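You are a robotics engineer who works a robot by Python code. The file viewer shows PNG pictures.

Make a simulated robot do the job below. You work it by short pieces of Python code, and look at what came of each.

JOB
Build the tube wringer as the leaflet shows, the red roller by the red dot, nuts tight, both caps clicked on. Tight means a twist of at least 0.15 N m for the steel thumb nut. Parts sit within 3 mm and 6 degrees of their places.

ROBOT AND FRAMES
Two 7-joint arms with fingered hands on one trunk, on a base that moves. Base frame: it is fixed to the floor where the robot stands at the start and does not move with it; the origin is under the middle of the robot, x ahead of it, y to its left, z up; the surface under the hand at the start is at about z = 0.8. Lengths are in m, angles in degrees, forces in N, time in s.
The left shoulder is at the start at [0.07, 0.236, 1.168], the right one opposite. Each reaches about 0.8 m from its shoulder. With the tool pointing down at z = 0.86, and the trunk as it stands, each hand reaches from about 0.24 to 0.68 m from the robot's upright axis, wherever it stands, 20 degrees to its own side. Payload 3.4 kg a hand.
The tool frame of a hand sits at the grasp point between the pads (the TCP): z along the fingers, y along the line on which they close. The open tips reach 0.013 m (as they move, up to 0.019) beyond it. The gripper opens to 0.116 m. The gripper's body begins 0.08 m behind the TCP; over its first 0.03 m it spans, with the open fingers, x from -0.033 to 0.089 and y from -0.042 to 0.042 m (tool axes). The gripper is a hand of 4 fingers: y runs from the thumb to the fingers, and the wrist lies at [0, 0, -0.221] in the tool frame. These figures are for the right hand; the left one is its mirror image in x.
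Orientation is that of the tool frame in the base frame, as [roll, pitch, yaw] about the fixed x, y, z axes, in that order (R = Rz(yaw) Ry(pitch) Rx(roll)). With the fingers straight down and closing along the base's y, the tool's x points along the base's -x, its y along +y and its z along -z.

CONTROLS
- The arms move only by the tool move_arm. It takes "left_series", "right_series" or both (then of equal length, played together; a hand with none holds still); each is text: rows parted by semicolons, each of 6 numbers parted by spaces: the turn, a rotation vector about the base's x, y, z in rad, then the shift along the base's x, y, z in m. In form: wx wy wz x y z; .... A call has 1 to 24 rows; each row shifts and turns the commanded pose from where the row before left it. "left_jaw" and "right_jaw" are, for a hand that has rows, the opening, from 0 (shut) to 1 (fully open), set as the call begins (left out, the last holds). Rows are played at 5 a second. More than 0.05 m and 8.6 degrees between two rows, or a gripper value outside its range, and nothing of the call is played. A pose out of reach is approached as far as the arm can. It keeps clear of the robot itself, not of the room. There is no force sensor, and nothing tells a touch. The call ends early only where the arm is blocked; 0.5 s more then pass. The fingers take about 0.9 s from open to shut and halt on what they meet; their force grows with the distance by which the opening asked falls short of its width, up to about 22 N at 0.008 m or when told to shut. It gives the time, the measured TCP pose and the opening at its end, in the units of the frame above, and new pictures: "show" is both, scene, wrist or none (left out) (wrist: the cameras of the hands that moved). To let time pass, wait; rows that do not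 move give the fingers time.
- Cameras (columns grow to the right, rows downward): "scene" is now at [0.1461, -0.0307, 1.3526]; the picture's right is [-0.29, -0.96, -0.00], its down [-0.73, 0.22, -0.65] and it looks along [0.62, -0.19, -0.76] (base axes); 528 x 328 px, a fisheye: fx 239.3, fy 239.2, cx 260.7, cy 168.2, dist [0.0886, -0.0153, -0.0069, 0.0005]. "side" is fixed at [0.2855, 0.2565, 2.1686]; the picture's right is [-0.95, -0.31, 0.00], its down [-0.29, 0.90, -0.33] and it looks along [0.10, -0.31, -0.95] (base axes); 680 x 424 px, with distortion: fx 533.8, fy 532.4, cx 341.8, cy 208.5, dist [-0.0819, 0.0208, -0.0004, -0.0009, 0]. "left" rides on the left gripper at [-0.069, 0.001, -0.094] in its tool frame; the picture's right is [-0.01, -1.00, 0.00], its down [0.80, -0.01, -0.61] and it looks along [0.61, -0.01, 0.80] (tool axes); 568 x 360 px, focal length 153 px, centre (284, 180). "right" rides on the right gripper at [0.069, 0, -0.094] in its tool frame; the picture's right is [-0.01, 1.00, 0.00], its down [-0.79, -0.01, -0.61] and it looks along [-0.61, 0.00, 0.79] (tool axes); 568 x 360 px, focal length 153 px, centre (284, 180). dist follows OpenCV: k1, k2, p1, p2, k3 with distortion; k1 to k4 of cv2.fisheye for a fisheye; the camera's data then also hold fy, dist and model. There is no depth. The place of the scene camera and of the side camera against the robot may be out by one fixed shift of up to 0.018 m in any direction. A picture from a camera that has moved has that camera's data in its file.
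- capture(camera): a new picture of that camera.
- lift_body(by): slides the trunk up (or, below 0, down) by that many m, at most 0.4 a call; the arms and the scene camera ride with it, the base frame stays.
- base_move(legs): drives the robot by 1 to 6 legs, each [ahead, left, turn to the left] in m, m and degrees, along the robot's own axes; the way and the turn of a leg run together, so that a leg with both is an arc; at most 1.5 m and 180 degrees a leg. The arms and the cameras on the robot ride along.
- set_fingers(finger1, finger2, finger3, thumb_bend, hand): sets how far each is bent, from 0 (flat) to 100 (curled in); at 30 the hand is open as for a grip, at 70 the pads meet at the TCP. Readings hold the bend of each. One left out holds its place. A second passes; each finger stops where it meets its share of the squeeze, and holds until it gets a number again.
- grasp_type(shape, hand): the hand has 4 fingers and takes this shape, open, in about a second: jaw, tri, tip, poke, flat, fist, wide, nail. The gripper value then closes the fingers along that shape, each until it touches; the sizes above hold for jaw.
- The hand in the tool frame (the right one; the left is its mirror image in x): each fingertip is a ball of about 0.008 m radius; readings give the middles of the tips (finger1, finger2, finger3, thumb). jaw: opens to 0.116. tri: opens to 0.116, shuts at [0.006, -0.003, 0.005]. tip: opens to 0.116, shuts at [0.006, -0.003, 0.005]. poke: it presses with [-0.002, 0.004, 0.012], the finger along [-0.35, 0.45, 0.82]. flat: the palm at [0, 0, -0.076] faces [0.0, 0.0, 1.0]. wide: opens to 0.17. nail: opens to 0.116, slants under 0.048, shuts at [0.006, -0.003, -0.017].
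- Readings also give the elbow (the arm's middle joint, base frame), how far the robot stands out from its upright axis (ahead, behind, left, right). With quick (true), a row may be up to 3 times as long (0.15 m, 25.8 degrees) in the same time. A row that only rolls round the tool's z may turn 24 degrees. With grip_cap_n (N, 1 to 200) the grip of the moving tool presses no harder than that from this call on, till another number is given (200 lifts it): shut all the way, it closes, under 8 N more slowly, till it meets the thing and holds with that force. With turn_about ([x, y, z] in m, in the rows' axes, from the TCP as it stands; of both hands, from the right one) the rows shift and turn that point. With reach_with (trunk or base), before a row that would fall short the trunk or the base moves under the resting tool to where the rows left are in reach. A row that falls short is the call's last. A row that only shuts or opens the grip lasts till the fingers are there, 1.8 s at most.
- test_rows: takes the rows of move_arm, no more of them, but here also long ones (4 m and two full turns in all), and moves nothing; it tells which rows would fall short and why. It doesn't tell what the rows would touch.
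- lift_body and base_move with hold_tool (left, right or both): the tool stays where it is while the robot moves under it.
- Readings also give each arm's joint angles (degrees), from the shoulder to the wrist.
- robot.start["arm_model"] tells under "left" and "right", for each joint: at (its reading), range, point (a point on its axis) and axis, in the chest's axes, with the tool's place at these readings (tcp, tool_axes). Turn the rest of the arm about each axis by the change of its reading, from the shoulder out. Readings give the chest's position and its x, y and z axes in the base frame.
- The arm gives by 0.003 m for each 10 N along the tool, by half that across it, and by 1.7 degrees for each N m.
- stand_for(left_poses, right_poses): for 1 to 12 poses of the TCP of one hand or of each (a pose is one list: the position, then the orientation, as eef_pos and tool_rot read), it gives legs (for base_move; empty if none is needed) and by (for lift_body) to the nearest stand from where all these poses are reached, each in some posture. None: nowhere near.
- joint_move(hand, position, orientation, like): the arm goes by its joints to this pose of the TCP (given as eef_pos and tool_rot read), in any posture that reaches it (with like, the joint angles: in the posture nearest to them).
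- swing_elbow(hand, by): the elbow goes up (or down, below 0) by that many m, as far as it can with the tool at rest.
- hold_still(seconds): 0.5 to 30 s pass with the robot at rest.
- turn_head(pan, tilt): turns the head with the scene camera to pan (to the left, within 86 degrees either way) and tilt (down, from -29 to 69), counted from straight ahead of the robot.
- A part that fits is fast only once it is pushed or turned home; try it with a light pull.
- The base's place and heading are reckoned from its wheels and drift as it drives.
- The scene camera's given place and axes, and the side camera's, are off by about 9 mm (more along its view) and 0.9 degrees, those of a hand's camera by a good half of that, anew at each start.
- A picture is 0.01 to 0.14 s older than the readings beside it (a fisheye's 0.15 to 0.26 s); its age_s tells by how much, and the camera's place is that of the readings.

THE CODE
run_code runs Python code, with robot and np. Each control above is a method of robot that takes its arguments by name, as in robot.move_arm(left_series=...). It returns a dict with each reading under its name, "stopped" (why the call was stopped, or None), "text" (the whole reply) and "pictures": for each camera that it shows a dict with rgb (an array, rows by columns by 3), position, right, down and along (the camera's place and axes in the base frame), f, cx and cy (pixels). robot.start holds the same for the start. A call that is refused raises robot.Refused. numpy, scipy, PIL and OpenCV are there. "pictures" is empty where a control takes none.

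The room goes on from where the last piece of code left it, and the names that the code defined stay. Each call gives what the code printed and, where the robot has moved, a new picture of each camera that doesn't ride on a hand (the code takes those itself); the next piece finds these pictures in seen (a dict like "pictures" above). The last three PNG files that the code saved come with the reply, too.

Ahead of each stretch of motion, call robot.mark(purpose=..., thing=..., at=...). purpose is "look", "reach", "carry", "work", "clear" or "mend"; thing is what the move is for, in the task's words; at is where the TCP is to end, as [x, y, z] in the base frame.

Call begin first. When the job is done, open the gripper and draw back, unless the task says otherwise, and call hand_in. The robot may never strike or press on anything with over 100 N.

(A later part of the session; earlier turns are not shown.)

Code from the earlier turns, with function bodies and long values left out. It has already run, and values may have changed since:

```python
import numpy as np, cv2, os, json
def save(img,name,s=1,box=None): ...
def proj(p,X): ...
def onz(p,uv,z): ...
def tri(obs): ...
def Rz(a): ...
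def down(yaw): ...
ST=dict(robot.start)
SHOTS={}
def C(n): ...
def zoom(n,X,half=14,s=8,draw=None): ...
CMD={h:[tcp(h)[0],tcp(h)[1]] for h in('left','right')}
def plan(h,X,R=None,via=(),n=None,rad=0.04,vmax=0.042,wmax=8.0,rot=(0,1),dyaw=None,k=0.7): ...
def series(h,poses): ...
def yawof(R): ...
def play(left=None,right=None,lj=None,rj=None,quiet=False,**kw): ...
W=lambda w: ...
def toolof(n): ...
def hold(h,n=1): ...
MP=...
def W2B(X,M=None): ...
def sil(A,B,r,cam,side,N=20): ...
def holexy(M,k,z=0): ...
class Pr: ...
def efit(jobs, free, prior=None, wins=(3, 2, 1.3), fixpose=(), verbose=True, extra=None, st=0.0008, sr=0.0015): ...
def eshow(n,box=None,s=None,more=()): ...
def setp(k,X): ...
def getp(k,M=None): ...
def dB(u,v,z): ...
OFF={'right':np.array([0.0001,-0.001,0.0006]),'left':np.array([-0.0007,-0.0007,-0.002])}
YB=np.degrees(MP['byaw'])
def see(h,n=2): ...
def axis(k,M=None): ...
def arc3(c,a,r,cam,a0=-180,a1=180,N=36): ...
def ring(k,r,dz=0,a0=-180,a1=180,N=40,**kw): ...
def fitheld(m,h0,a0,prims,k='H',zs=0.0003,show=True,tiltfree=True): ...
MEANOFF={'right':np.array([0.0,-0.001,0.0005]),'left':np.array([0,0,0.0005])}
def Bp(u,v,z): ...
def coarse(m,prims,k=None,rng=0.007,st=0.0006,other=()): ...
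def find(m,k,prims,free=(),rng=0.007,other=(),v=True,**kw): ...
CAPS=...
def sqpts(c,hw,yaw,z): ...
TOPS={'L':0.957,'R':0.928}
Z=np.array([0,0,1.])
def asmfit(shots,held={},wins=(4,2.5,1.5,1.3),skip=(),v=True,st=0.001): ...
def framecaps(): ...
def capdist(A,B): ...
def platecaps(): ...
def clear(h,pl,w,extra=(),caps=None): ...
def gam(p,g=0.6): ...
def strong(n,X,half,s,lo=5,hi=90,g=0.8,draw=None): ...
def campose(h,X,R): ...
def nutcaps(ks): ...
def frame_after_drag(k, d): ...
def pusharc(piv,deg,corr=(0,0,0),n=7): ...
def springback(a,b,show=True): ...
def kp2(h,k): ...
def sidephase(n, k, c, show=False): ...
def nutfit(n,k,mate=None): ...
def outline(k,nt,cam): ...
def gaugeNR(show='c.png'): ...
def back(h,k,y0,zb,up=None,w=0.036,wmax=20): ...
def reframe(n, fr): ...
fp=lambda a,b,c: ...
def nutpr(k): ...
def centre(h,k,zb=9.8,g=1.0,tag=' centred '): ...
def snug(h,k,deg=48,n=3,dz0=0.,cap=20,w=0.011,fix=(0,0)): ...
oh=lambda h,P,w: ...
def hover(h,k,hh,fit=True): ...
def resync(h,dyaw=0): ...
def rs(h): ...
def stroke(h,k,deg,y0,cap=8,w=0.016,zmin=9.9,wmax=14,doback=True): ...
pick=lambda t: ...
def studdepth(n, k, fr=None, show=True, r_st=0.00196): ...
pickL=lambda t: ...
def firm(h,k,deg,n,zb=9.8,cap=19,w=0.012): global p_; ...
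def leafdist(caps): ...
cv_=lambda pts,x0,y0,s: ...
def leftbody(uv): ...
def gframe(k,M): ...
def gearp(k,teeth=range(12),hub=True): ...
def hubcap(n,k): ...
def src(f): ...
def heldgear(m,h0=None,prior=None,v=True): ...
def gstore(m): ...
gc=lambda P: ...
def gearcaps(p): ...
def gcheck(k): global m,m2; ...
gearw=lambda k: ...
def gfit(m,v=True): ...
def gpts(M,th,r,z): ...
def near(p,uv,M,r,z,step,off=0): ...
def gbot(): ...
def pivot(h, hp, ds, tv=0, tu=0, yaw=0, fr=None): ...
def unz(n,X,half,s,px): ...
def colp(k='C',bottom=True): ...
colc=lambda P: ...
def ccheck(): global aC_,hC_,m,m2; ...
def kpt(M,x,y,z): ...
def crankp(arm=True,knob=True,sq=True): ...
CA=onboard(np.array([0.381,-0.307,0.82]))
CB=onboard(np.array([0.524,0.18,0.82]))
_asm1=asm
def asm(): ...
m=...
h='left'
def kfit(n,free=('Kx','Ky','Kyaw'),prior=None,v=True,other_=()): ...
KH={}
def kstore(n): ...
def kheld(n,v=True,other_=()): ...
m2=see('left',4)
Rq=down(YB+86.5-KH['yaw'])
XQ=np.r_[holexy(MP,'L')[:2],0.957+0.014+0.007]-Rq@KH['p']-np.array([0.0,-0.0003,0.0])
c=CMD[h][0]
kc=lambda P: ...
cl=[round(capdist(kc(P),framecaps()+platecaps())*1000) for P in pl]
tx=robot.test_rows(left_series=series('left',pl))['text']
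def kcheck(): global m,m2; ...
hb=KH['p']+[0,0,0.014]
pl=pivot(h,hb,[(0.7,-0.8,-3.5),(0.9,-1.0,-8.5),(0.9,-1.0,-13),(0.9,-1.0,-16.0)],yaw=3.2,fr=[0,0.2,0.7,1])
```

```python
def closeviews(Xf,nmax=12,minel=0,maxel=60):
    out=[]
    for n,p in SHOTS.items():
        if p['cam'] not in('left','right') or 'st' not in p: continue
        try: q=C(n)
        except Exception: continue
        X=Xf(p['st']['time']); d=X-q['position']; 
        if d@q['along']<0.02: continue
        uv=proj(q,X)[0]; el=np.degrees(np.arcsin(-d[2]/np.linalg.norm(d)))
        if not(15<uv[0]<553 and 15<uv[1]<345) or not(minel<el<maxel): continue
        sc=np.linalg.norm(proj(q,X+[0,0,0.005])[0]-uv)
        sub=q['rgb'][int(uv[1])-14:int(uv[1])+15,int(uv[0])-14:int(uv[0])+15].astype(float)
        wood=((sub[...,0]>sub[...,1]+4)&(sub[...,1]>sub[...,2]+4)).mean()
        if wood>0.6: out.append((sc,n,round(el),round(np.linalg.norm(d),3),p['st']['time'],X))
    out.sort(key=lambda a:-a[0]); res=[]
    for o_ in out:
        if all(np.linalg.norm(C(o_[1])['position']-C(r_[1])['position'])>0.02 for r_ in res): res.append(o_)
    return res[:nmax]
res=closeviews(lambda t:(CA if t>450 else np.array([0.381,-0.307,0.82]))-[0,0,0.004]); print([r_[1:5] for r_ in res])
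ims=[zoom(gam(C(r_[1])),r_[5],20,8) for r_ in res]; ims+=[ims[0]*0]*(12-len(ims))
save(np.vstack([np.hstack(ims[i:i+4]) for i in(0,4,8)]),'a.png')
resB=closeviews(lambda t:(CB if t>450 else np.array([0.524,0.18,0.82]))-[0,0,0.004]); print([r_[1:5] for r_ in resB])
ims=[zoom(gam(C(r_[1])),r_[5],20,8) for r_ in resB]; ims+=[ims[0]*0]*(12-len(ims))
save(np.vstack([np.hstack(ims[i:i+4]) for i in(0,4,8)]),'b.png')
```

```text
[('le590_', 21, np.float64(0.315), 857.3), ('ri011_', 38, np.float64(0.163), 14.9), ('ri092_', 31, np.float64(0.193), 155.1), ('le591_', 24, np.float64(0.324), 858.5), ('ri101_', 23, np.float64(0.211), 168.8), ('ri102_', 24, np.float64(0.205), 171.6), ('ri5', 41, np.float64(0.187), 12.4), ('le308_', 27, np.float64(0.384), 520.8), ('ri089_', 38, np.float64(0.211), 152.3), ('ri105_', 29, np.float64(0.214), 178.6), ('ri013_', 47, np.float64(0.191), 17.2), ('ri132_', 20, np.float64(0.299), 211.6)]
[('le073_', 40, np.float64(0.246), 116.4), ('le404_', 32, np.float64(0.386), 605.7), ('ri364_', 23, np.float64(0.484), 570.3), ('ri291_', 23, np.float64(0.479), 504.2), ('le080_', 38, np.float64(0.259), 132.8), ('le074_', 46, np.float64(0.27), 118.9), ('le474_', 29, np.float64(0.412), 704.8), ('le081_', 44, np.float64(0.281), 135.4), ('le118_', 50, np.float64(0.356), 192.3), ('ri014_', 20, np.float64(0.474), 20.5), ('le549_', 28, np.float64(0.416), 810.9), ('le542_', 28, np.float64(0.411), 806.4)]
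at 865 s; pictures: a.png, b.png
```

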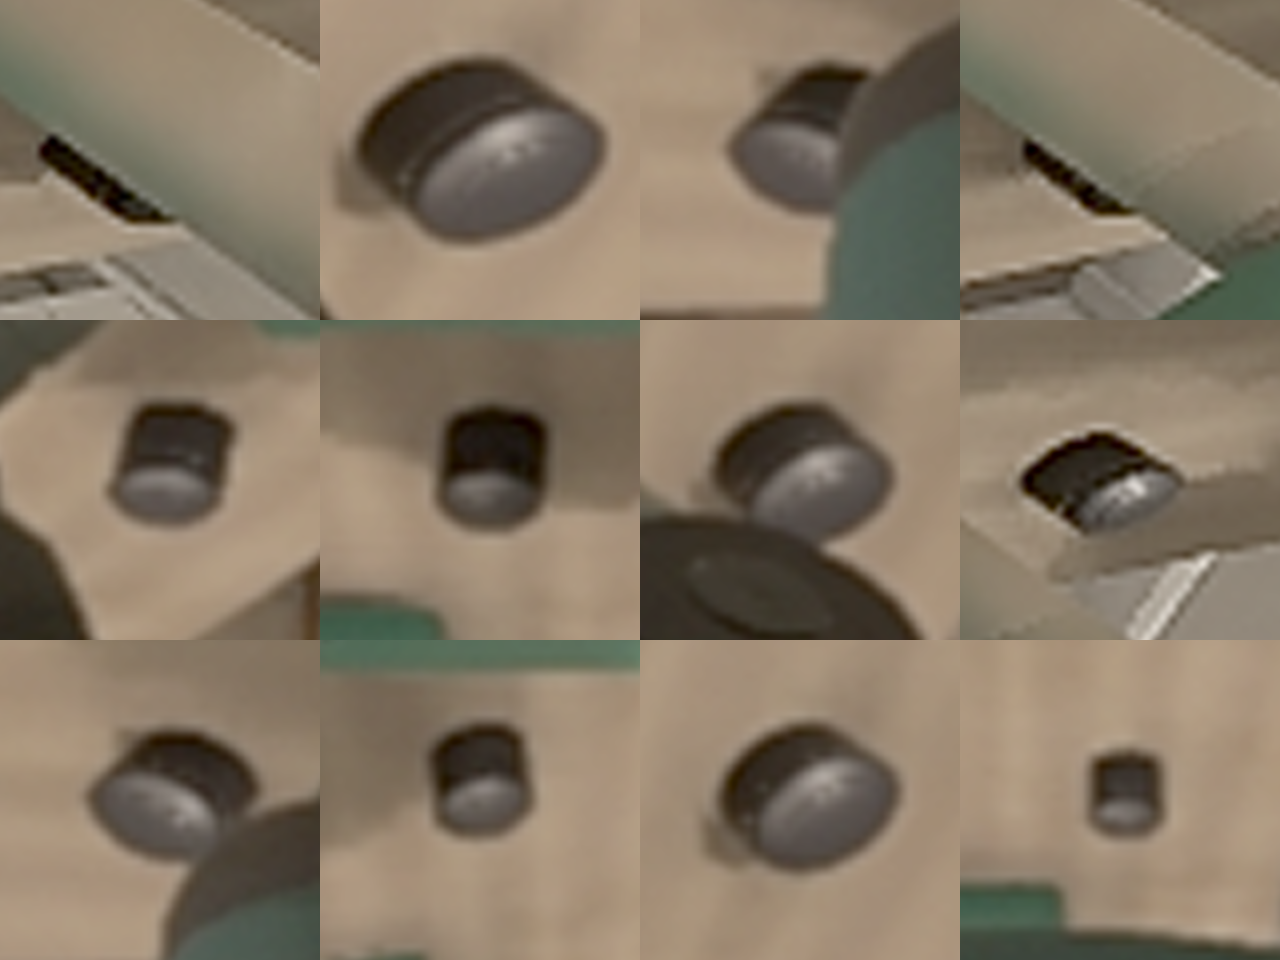

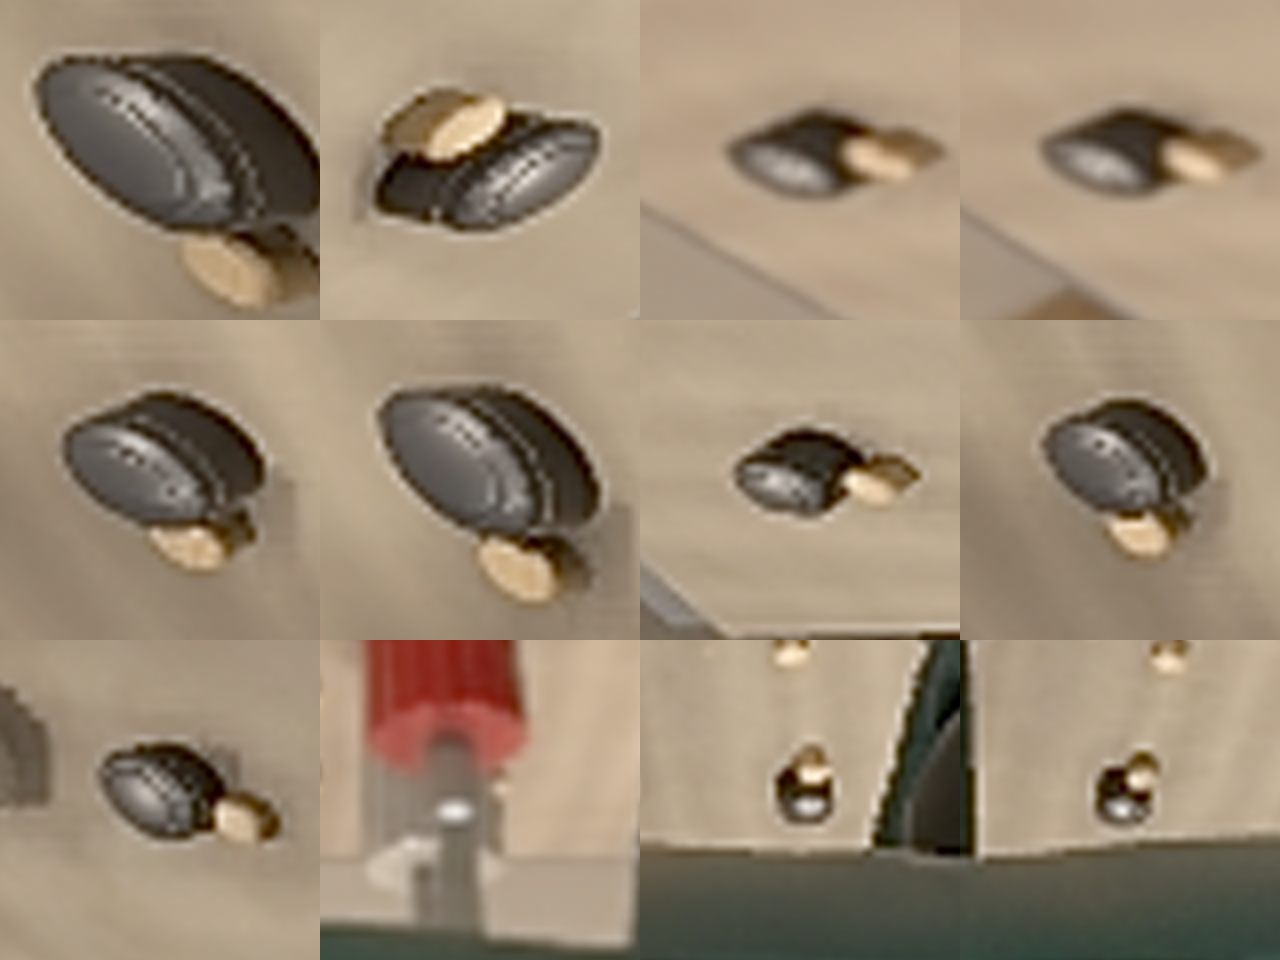

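```python
MP.update(qr=0.0085,qh=0.012,qd=0.002,qd_r=0.006)
def capp(k,dome=False):
    o=[ring(k,'qr',a0=-95,a1=95,N=22,feat='Y',sig=0.6),ring(k,'qr',dz='qh',a0=100,a1=260,N=18,feat='Y',sig=0.6)]
    o+=[Pr(k+'s',lambda M,c,s=s:sil(getp(k,M)-axis(k,M)*0.001,getp(k,M)-axis(k,M)*(M['qh']-0.001),M['qr'],c,s,8),'Y',own=True,sig=0.6) for s in(1,-1)]
    return o
setp('QA',[0.381,-0.307,0.8208]); ns=['ri011_','ri101_','ri102_','ri105_','ri013_']
for n in ns: print(n,(coarse(n,capp('QA'),None,0.004,st=0.0005)*1000).round(1),end=' ')
efit({n:(capp('QA'),) for n in ns},['QAx','QAy','QAz','qr','qh'],wins=(2,1.5,1.2),st=0.0015,sr=0.0005,extra=lambda M:[(M['QAz']-M['qh']-0.8088)/0.0003])
def cshow(n,k,half=18,s=10,more=()):
    uv=proj(C(n),getp(k)-[0,0,0.005])[0]; return eshow(n,box=np.r_[uv-half,uv+half].round(),s=s,more=more)
A=[cshow(n,'QA',more=[arc3(getp('QA'),Z,MP['qr'],C(n)['position'],100,260,12),getp('QA')+[0,0,0.002]]) for n in ns[:3]]
setp('QB',[0.524,0.18,MP['QAz']]); ns=['le073_','le080_','le074_','le081_']
for n in ns: print(n,(coarse(n,capp('QB'),None,0.004,st=0.0005)*1000).round(1),end=' ')
efit({n:(capp('QB'),) for n in ns},['QBx','QBy','QBz','qr','qh'],wins=(2,1.5,1.2),st=0.0015,sr=0.0005,extra=lambda M:[(M['QBz']-M['qh']-0.8088)/0.0003])
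B=[cshow(n,'QB',half=22,s=360/44,more=[arc3(getp('QB'),Z,MP['qr'],C(n)['position'],100,260,12),getp('QB')+[0,0,0.002]]) for n in ns[:3]]
save(np.vstack([np.hstack([a[:358,:358] for a in A]),np.hstack([a[:358,:358] for a in B])]),'a.png')
d=dict((r_[1],r_[5]) for r_ in resB)
obs=[(C(n),unz(n,d[n],20,8,px)) for n,px in(('le404_',(465-320,128)),('le474_',(872-640,487-320)),('le549_',(815-640,768-640)),('ri364_',(878-640,163)))]
print(tri(obs))
obs=[(C(n),unz(n,d[n],20,8,px)) for n,px in(('le404_',(530-320,175)),('le474_',(778-640,488-320)),('le549_',(806-640,805-640)),('ri364_',(788-640,170)))]
print(tri(obs))
```

```text
ri011_ [ 0.5 -0.5  0. ] ri101_ [ 0. -2.  0.] ri102_ [-2.5 -3.   0. ] ri105_ [-1. -4.  0.] ri013_ [-0.5 -0.5  0. ] QAx=380.51(0.71) QAy=-306.80(1.02) QAz=819.09(0.35) qr=8.10(0.10) qh=10.28(0.23)
ri011_ pert [ 0.   -0.69 -0.82] [-0. -0.  0.] sd [0.9  0.96 0.85] QA_oqr:40/0.07 QAs:16/0.12
ri101_ pert [-0.34  0.    0.09] [0. 0. 0.] sd [0.85 1.38 0.92] QA_oqr:5/0.02 QAs:2/0.05
ri102_ pert [ 0.48 -0.48 -0.56] [-0.  0. -0.] sd [0.89 1.23 0.73] QA_oqr:40/0.16 QAs:16/0.08
ri105_ pert [-0.39  0.65  1.31] [ 0. -0.  0.] sd [0.81 1.23 0.85] QA_oqr:40/0.14 QAs:16/0.13
ri013_ pert [0.28 0.5  0.01] [ 0. -0. -0.] sd [0.88 0.98 1.07] QA_oqr:40/0.06 QAs:16/0.19
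le073_ [3. 1. 0.] le080_ [1.  2.5 0. ] le074_ [2. 2. 0.] le081_ [1.5 2.5 0. ] QBx=526.09(1.11) QBy=182.40(0.75) QBz=818.92(0.38) qr=8.35(0.10) qh=10.14(0.25)
le073_ pert [-0.6   1.64  0.68] [ 0.  0. -0.] sd [1.09 0.77 0.99] QB_oqr:40/0.07 QBs:14/0.21
le080_ pert [-0.14 -0.24  0.57] [-0.  0.  0.] sd [1.16 0.78 1.  ] QB_oqr:40/0.08 QBs:16/0.27
le074_ pert [-0.61 -0.92  0.15] [-0.  0.  0.] sd [1.09 0.77 1.12] QB_oqr:40/0.05 QBs:14/0.19
le081_ pert [ 1.16 -0.7  -0.86] [-0. -0.  0.] sd [1.14 0.78 1.13] QB_oqr:40/0.05 QBs:14/0.17
(array([0.5171, 0.1783, 0.8116]), [[-1.1, -1.5], [-0.3, -0.1], [-0.2, 1.1], [0.7, -0.2]])
(array([0.524 , 0.1906, 0.8152]), [[-1.8, -0.8], [0.1, -0.3], [0.2, 0.9], [0.0, 0.0]])
at 865 s; pictures: a.png
```

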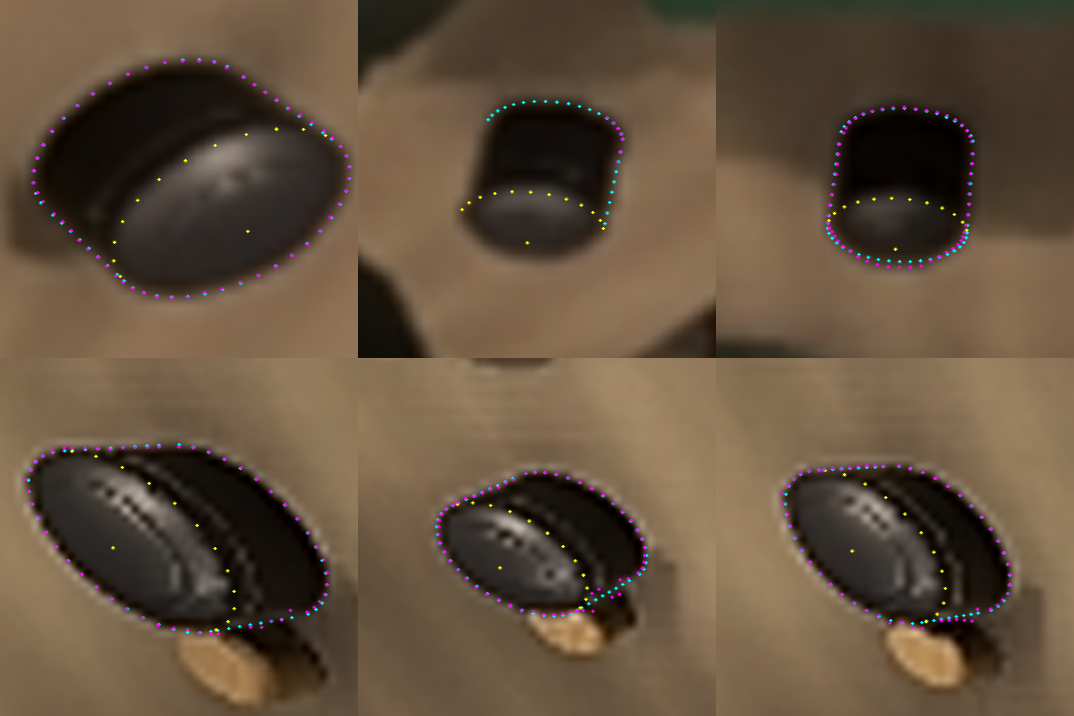

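```python
MP.update(qr=0.0081,qh=0.0102)
setp('QA',np.r_[CA[:2],0.819]); print(coarse(m,capp('QA'),'QA',0.005,st=0.0005)); efit({m:(capp('QA'),)},['QAx','QAy'],fixpose=[m],wins=(1.5,1.2))
QA=getp('QA').copy()
basec=[(Bp(a[0],a[1],0.818),Bp(b[0],b[1],0.818),0.007,0.007) for a,b in(((-0.044,-0.069),(-0.044,0.069)),((-0.044,-0.069),(0.044,-0.069)),((0.044,0.069),(-0.044,0.069)),((0.044,0.069),(0.044,-0.069)))]
for yw in range(0,120,10):
    R=down(yw); X=np.r_[QA[:2],0.823]-R@np.array([0.019,0,0])
    print(yw,round(capdist(oh('right',(X,R),0.023),framecaps()+platecaps()+basec)*1000),round(np.hypot(X[0]-0.165,X[1]+0.303),3),end=' | ')
# peg beside the second cap
print()
for n,pc,pp in(('le404_',(530-320,175),(465-320,128)),('le474_',(778-640,488-320),(872-640,487-320)),('le549_',(806-640,805-640),(815-640,768-640)),('le073_',(135,145),(228,270)),('le074_',(465-320,468-320),(517-320,572-320))):
    a=onz(C(n),unz(n,d[n],20,8,pc),0.820)
    print(n,a.round(4),[((onz(C(n),unz(n,d[n],20,8,pp),z)-a)*1000).round(1)[:2] for z in(0.8148,0.8168,0.8188)])
```

```text
[-0.0005 -0.0015  0.    ]
QAx=386.24(0.21) QAy=-306.56(0.21)
ri597_  QA_oqr:39/0.11 QAs:8/0.09
0 1 0.24 | 10 2 0.24 | 20 3 0.239 | 30 5 0.238 | 40 7 0.236 | 50 7 0.234 | 60 8 0.231 | 70 6 0.228 | 80 3 0.225 | 90 2 0.222 | 100 2 0.218 | 110 7 0.215 | 
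le404_ [0.5238 0.1862 0.82  ] [array([-5.6, -9.5]), array([ -6. , -12.6]), array([ -6.4, -15.8])]
le474_ [0.5258 0.1829 0.82  ] [array([ -7.4, -10.3]), array([ -6.4, -13.6]), array([ -5.4, -17. ])]
le549_ [0.5209 0.1776 0.82  ] [array([-7.1, -9.1]), array([ -7.8, -12.6]), array([ -8.6, -16. ])]
le073_ [0.5276 0.1811 0.82  ] [array([ -9.1, -11.6]), array([ -6.7, -11.8]), array([ -4.3, -12. ])]
le074_ [0.5269 0.1812 0.82  ] [array([ -9.5, -11. ]), array([ -7.5, -11.1]), array([ -5.5, -11.3])]
at 865 s; pictures: none, as the robot has not moved
```

```python
KP=getp('K').copy()
def crankw():
    a=np.r_[holexy(MP,'L')[:2],0]; e=Rz(YB+KREL)@[1,0,0]
    return [(a+[0,0,0.938],a+[0,0,0.943],0.0105,0.0105),(a+e*0.01+[0,0,0.934],a+e*0.055+[0,0,0.934],0.007,0.007),(a+e*0.0533+[0,0,0.942],a+e*0.0533+[0,0,0.962],0.0078,0.0078)]
KREL=89.5
_asm2=_asm1
def asm(): return _asm2()+[(np.r_[holexy(MP,'L')[:2],0.922],np.r_[holexy(MP,'L')[:2],0.928],0.0085,0.0085)]+crankw()+[(np.r_[holexy(MP,k)[:2],TOPS[k]-0.003],np.r_[holexy(MP,k)[:2],TOPS[k]-0.001],0.0092,0.0092) for k in CAPS]
CAPS=[]
QB=np.array([0.5235,0.1835,0.819])
rs('left'); rs('right')
cl_,Rl=CMD['left']; up=cl_+[0,0,0.040]
RB=down(66); XBh=np.r_[QB[:2],0.819+0.024]-RB@np.array([-0.019,0,0])-MEANOFF['left']
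RA=down(45); XAh=np.r_[QA[:2],0.819+0.024]-RA@np.array([0.019,0,0])-MEANOFF['right']*[1,0,1]
sv_=CMD['left']; CMD['left']=[up,Rl]
pll=plan('left',XBh,RB,via=[up+dB(0,70,8),np.r_[XBh[:2]-[0.005,0.03],0.91]],rad=0.06,dyaw=164,rot=(0.08,0.92),wmax=15.5)
tl=[(cl_+[0,0,0.02],Rl),(up,Rl)]+pll
CMD['left']=sv_
cr_=CMD['right'][0]
plr=plan('right',XAh,RA,via=[np.r_[XAh[:2]+[0.0,-0.008],0.885]],rad=0.03,rot=(0,0.6),n=12)
print(len(pll),clear('left',tl,0.024))
print([round(capdist(oh('right',P,0.026),framecaps()+platecaps()+basec)*1000) for P in plr])
print(robot.test_rows(left_series=series('left',tl))['text']); print(robot.test_rows(right_series=series('right',plr))['text'])
```

```text
18 [5, 15, 14, 19, 17, 15, 22, 38, 56, 73, 95, 120, 141, 165, 188, 208, 224, 236, 244, 248]
[17, 13, 11, 13, 17, 21, 25, 26, 24, 22, 21, 19]
every row is in reach
left fingertips at the last pose, as now bent (base frame): [[0.512, 0.189, 0.837], [0.501, 0.152, 0.838], [0.519, 0.145, 0.839], [0.538, 0.178, 0.837]]
every row is in reach
right fingertips at the last pose, as now bent (base frame): [[0.372, -0.291, 0.838], [0.398, -0.264, 0.837], [0.428, -0.294, 0.837], [0.401, -0.321, 0.838]]
at 865 s; pictures: scene, side
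```

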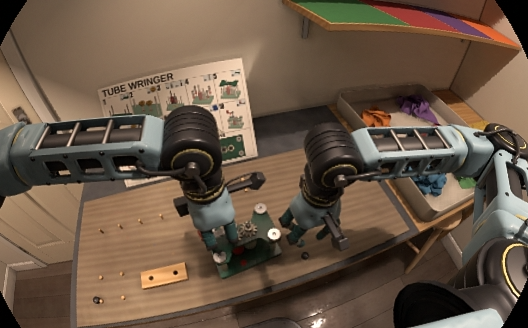

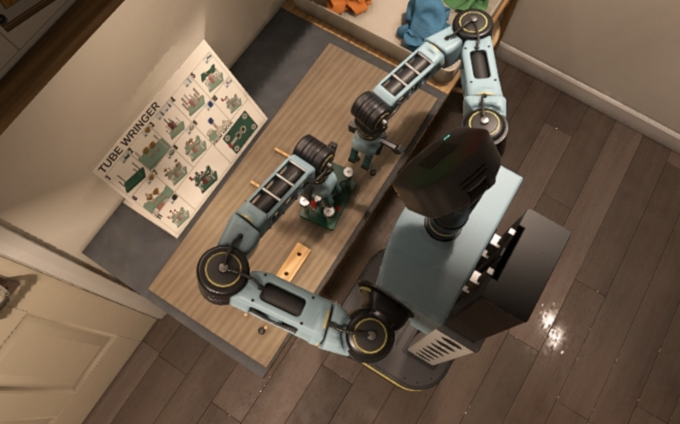

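```python
RW=down(0); XW=np.array([0.505,-0.022,0.903])
CMD['left']=[up,Rl]
pll=plan('left',XW,RW,via=[up+dB(3,85,4)],rad=0.05,dyaw=98,rot=(0.1,1.0),wmax=15.5)
tl=[(cl_+[0,0,0.02],Rl),(up,Rl)]+pll
CMD['left']=sv_
plr=plan('right',XAh,RA,via=[np.r_[XAh[:2]+[0.0,-0.008],0.885]],rad=0.03,rot=(0,0.6),n=len(tl))
print(len(tl),clear('left',tl,0.024)); tx=robot.test_rows(left_series=series('left',tl),right_series=series('right',plr))['text']; print(tx[:30])
q=campose('left',XW,RW); print(proj(q,np.r_[holexy(MP,'L')[:2],0.95]),proj(q,np.r_[holexy(MP,'L')[:2],0.975]))
if tx.startswith('every'):
    robot.mark(purpose='clear',thing='crank',at=up.tolist())
    play(left=hold('left',2),lj=W(0.025),quiet=True)
    m=see('right',3); save(zoom(gam(C(m)),Bp(0,0.025,0.94),50,10),'c.png')
    robot.mark(purpose='reach',thing='cap',at=(XAh-[0,0,0.02]).tolist())
    play(left=tl,right=plr,rj=W(0.025),quick=True)
    m2=see('left',4); m=see('right',4)
    asmfit([m,m2],wins=(5,3,2,1.3))
    for g,n in(('left',m2),('right',m)): OFF[g]=toolof(n)[0]-CMD[g][0]
    x=find(m,'QA',capp('QA'),free=['qr'],prior=dict(qr=0.0003))
    save(eshow(m,box=(245,115,325,190),s=11),'a.png'); save(zoom(gam(C(m2)),Bp(0,0.025,0.94),70,8),'b.png')
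```

```text
12 [5, 15, 14, 18, 12, 10, 18, 25, 26, 34, 41, 43]
every row is in reach
left fin
[[513.4719 241.5042]] [[568.361  283.7093]]
["left joints allow a turn about the tool's z of: [90.0, -290.0]"]
["left joints allow a turn about the tool's z of: [180.0, -160.0]", "right joints allow a turn about the tool's z of: [60.0, -290.0]"]
left t=869.1 [ 0.5058 -0.0229  0.9033] yaw 0.1 err mm [ 0.8 -0.9  0.3] deg [-0.4  0.3  0.1] w 0.027 q [105, 44, -113, 131, -90, 73, 9] chest z 1.1694
right t=869.1 [ 0.3998 -0.2914  0.8446] yaw 45.1 err mm [0.1 1.7 2.6] deg [0.1 0.1 0.1] w 0.0264 q [71, 61, -96, 139, -113, 83, 112] chest z 1.1694
bx=476.89(0.82) by=-195.49(0.82) byaw=-6.70(0.20)
ri600_ pert [ 0.25 -0.67 -0.01] [-0.01 -0.01 -0.01] sd [0.81 0.81 0.46] pb:2/0.03 eu1:39/0.11 eu-1:5/0.04 ev1:3/0.14 ev-1:9/0.21
le599_ pert [-0.21  0.67 -0.67] [ 0.09 -0.04 -0.02] sd [0.8  0.8  0.36] pw:25/0.18 pa:1/1.03 pb:13/0.20 psh:14/0.33 eu1:56/0.22 ev1:17/0.04 ev-1:7/0.12
frame: shift [ 0.4 -4.4] turn 7.7
QAx=385.15(0.21) QAy=-306.06(0.21) qr=8.22(0.15)
ri600_  QA_oqr:40/0.09 QAs:16/0.21
QA coarse [-1.   0.8] in tool [18.74 -1.46 25.12]
at 869 s; pictures: scene, side, c.png, a.png, b.png
```

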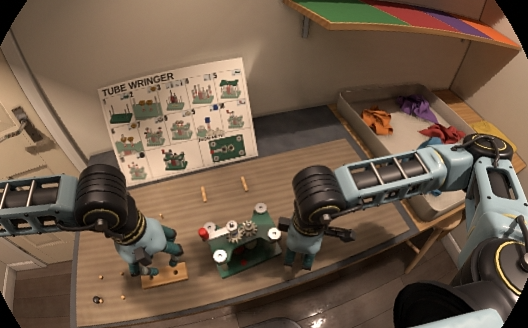

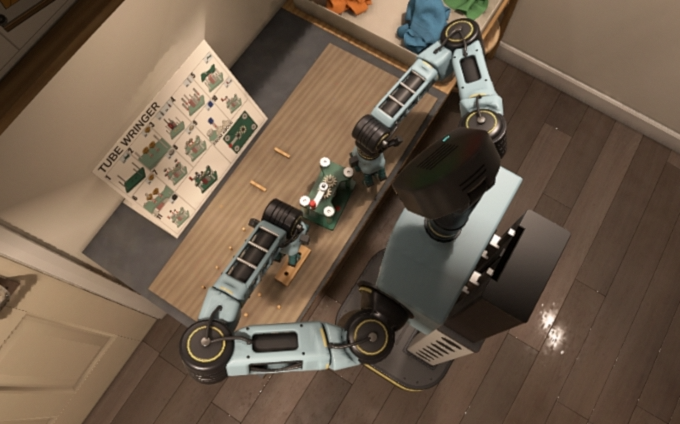

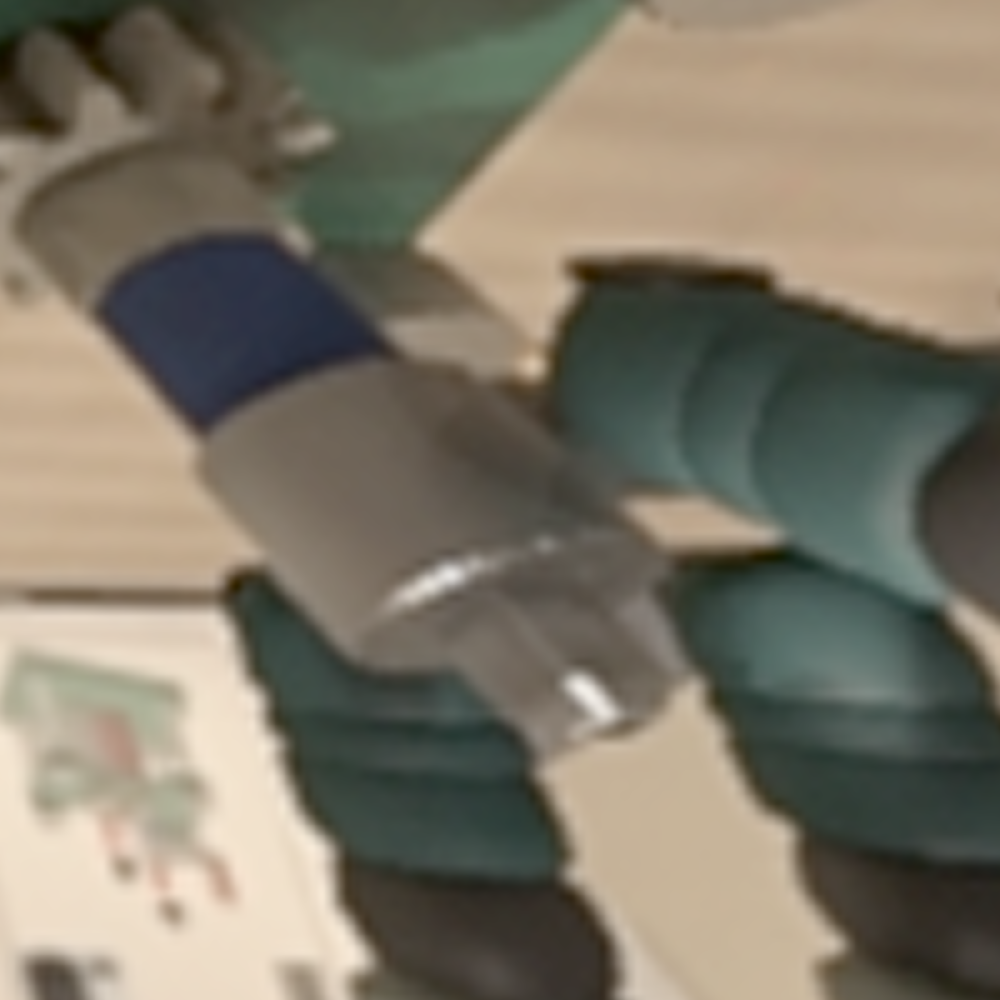

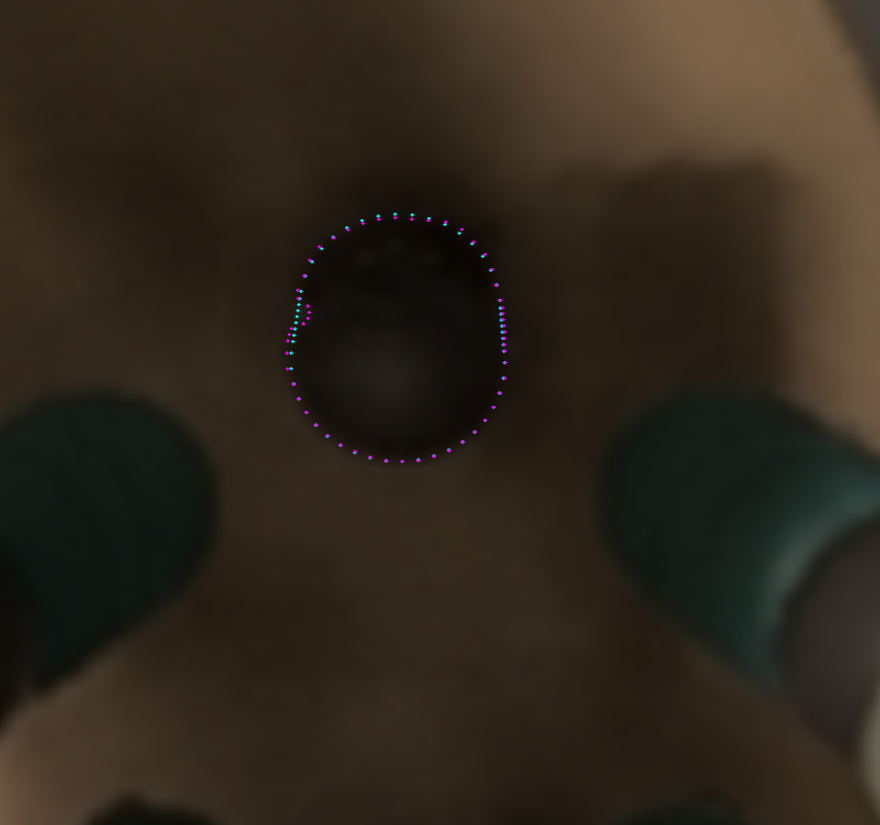

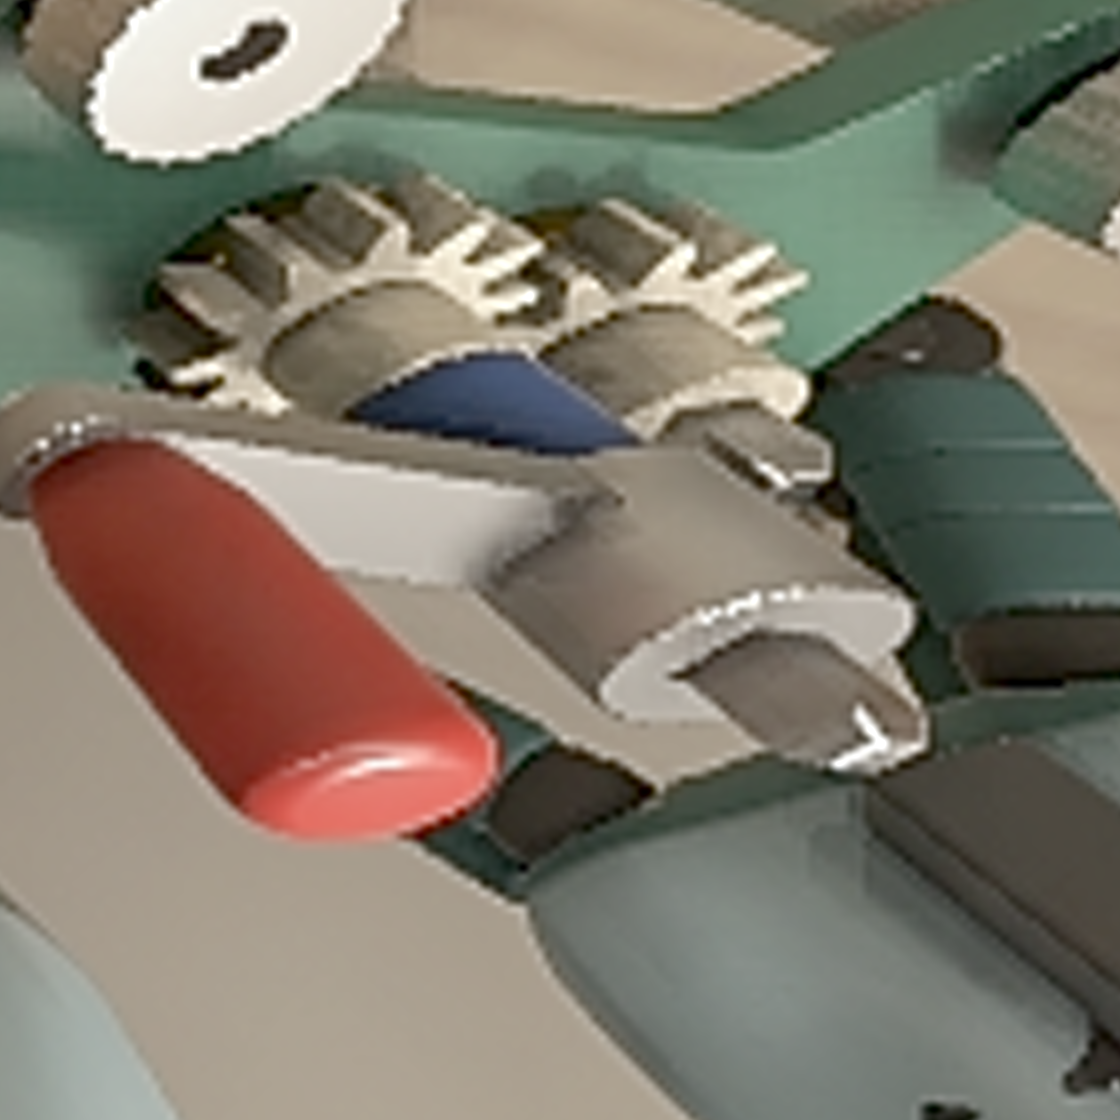

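```python
h='right'
HQ=np.array([0.019,0,0.0035])
rs(h); c,R=CMD[h]; X=c+R@(x-HQ)
print(round(capdist(oh('right',(X+OFF[h],R),0.022),framecaps()+platecaps()+basec)*1000))
play(right=plan(h,X,n=4,k=0.5),rj=W(0.0205),grip_cap_n=3.5)
m=see('right',5); OFF[h]=toolof(m)[0]-CMD[h][0]
x=find(m,'QA',capp('QA'),rng=0.004); print(ST['right_fingertips'])
save(strong(m,getp('QA'),36,13,lo=0,hi=70,draw=[(pr.fn(MP,C(m)['position']),(0,255,255)) for pr in capp('QA')]),'a.png')
```

```text
7
["right joints allow a turn about the tool's z of: [60.0, -290.0]"]
right t=870.3 [ 0.4016 -0.293   0.8222] yaw 45.1 err mm [0.7 1.  1.8] deg [0.  0.  0.1] w 0.0196 q [69, 60, -98, 137, -117, 81, 112] chest z 1.1695
QAx=387.09(0.18) QAy=-308.34(0.24)
ri601_  QA_oqr:27/0.19 QAs:8/0.61
QA coarse [ 2.  -2.2] in tool [20.54 -0.95  2.8 ]
[[0.0185, 0.0165, 0.0044], [-0.0199, 0.0181, 0.0039], [-0.0194, -0.0163, 0.0036], [0.0188, -0.0176, 0.0045]]
at 870 s; pictures: scene, side, a.png
```

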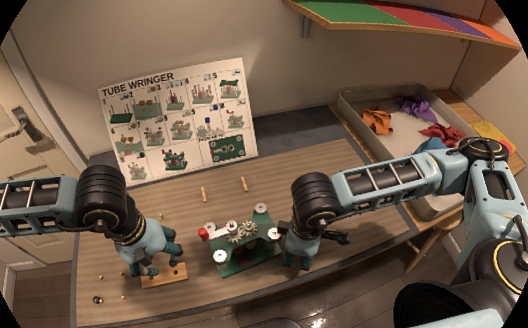

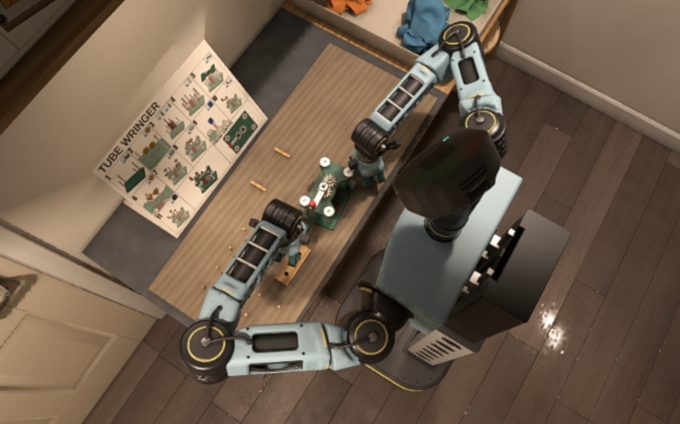

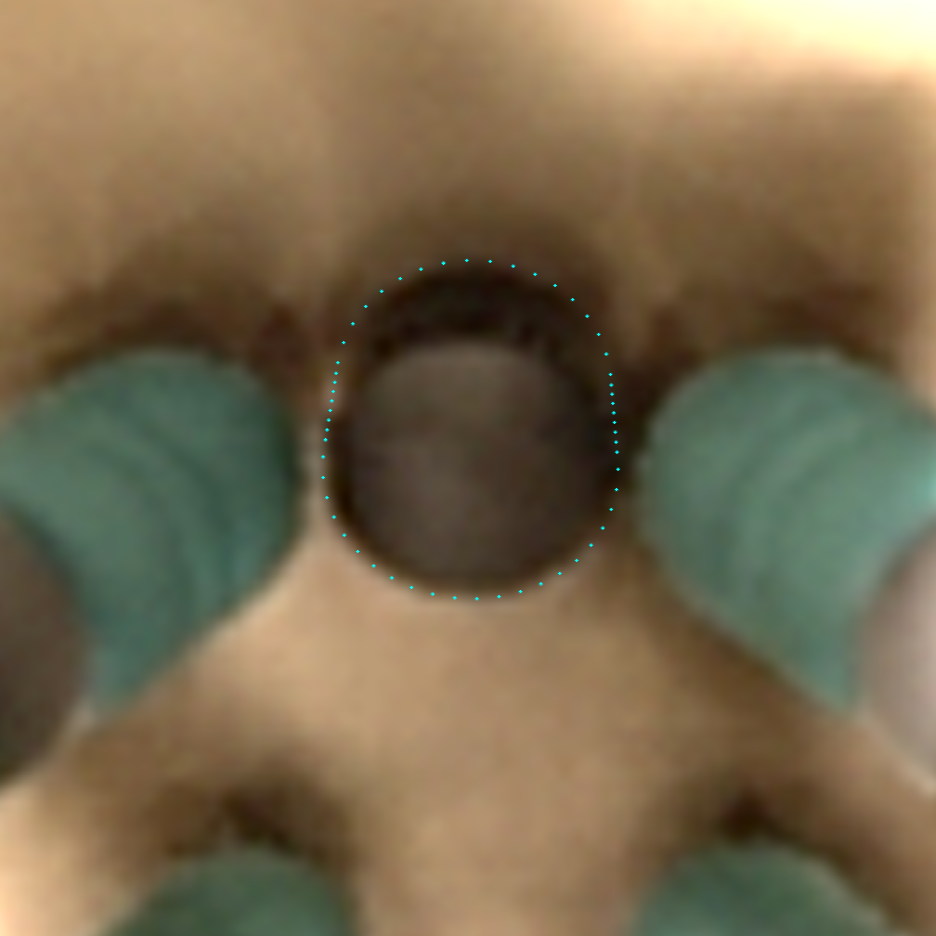

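```python
rs(h); c,R=CMD[h]; X=c+R@np.array([0.0019,-0.0004,-0.0009])
play(right=[(X,R)])
m=see('right',5); OFF[h]=toolof(m)[0]-CMD[h][0]
x=find(m,'QA',capp('QA'),rng=0.004); print(ST['right_fingertips'])
save(strong(m,getp('QA'),36,13,lo=0,hi=70,draw=[(pr.fn(MP,C(m)['position']),(0,255,255)) for pr in capp('QA')]),'a.png')
```

```text
["right joints allow a turn about the tool's z of: [60.0, -290.0]"]
right t=871.0 [ 0.4005 -0.2939  0.8229] yaw 45.1 err mm [0.7 1.7 1.6] deg [-0.  -0.   0.1] w 0.0217 q [69, 60, -98, 137, -117, 81, 111] chest z 1.1694
QAx=387.03(0.17) QAy=-308.53(0.20)
ri602_  QA_oqr:27/0.08 QAs:9/0.23
QA coarse [ 0.2 -0.4] in tool [18.82 -1.16  3.31]
[[0.0193, 0.0175, 0.0043], [-0.0192, 0.0184, 0.0038], [-0.0198, -0.019, 0.0043], [0.0177, -0.0178, 0.0037]]
at 871 s; pictures: scene, side, a.png
```

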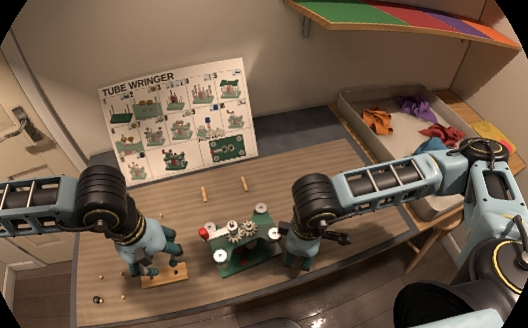

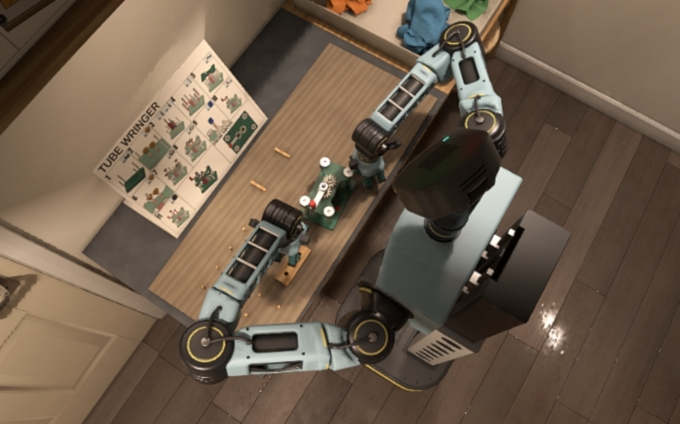

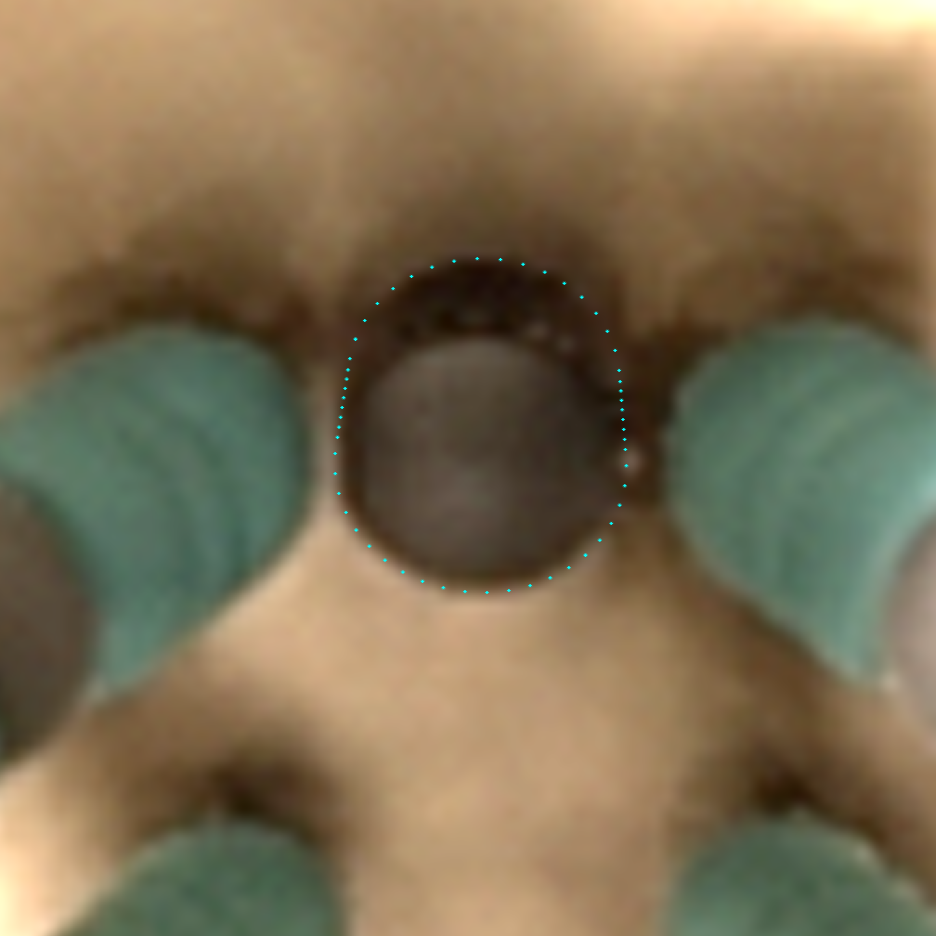

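```python
RQ=down(YB+24); SH=np.r_[holexy(MP,'L')[:2],0.957]+dB(-0.5,0.3,0)
def capath(hq):
    XQ_=SH+[0,0,0.0102+0.0065]-RQ@hq-np.array([0.0,-0.0005,0.0008]); c=CMD[h][0]
    return plan(h,XQ_,RQ,via=[c+[0.006,-0.008,0.095],np.r_[(0.55*c+0.45*XQ_)[:2],0.990],XQ_+dB(-12,-28,10)],rad=0.04,rot=(0.35,0.95),vmax=0.048)
qc=lambda P,hq:[(P[0]+P[1]@(hq+[0,0,0.003]),)*2+(0.0095,0.0095)]
rs(h); pl=capath(HQ)
print(len(pl),[round(capdist(oh(h,P,0.014),framecaps()+platecaps())*1000) for P in pl],[round(capdist(qc(P,HQ),framecaps()+platecaps())*1000) for P in pl],min([round(capdist(oh(h,P,0.014),oh('left',CMD['left'],0.027))*1000) for P in pl]))
tx=robot.test_rows(right_series=series('right',pl))['text']; print(tx[:300])
if tx.startswith('every'):
    play(right=hold(h,2),rj=W(0.011),quiet=True); print(ST['right_fingertips'],ST['right_gripper_width'])
    robot.mark(purpose='carry',thing='cap',at=(pl[-1][0]-[0,0,0.015]).tolist())
    play(right=plan(h,CMD[h][0]+[0.0005,-0.001,0.016],n=2,k=0.5))
    m=see('right',5)
    hq,aq=fitheld(m,np.array([0.0188,0,0.0038]),np.array([0,0,-1.0]),capp('QA'),k='QA',zs=0.001,tiltfree=False); print(ST['right_fingertips'])
    save(strong(m,getp('QA'),36,13,lo=0,hi=80,draw=[(pr.fn(MP,C(m)['position']),(0,255,255)) for pr in capp('QA')]),'a.png')
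```

```text
8 [19, 20, 14, 27, 42, 18, 14, 9] [63, 62, 51, 41, 54, 43, 13, 1] 53
every row is in reach
right fingertips at the last pose, as now bent (base frame): [[0.473, -0.162, 0.973], [0.509, -0.15, 0.973], [0.52, -0.186, 0.973], [0.485, -0.196, 0.973]]
["right joints allow a turn about the tool's z of: [60.0, -290.0]"]
[[0.019, 0.0147, 0.0036], [-0.0189, 0.0107, 0.0033], [-0.0191, -0.0097, 0.0034], [0.018, -0.0154, 0.0045]] 0.0152
["right joints allow a turn about the tool's z of: [60.0, -290.0]"]
right t=873.0 [ 0.3995 -0.2962  0.8395] yaw 45.4 err mm [-0.8  0.4  2.2] deg [0.1 0.1 0.4] w 0.0149 q [73, 61, -98, 139, -113, 82, 111] chest z 1.1665
QAx=387.39(0.49) QAy=-308.62(0.35) QAz=834.23(0.82)
ri603_  QA_oqr:29/0.14
in tool [17.83 -0.18  4.1 ] tilt uv [ 0.2 -0.1]
[[0.019, 0.0147, 0.0036], [-0.0189, 0.0107, 0.0033], [-0.0191, -0.0097, 0.0034], [0.0179, -0.0139, 0.0039]]
at 873 s; pictures: scene, side, a.png
```

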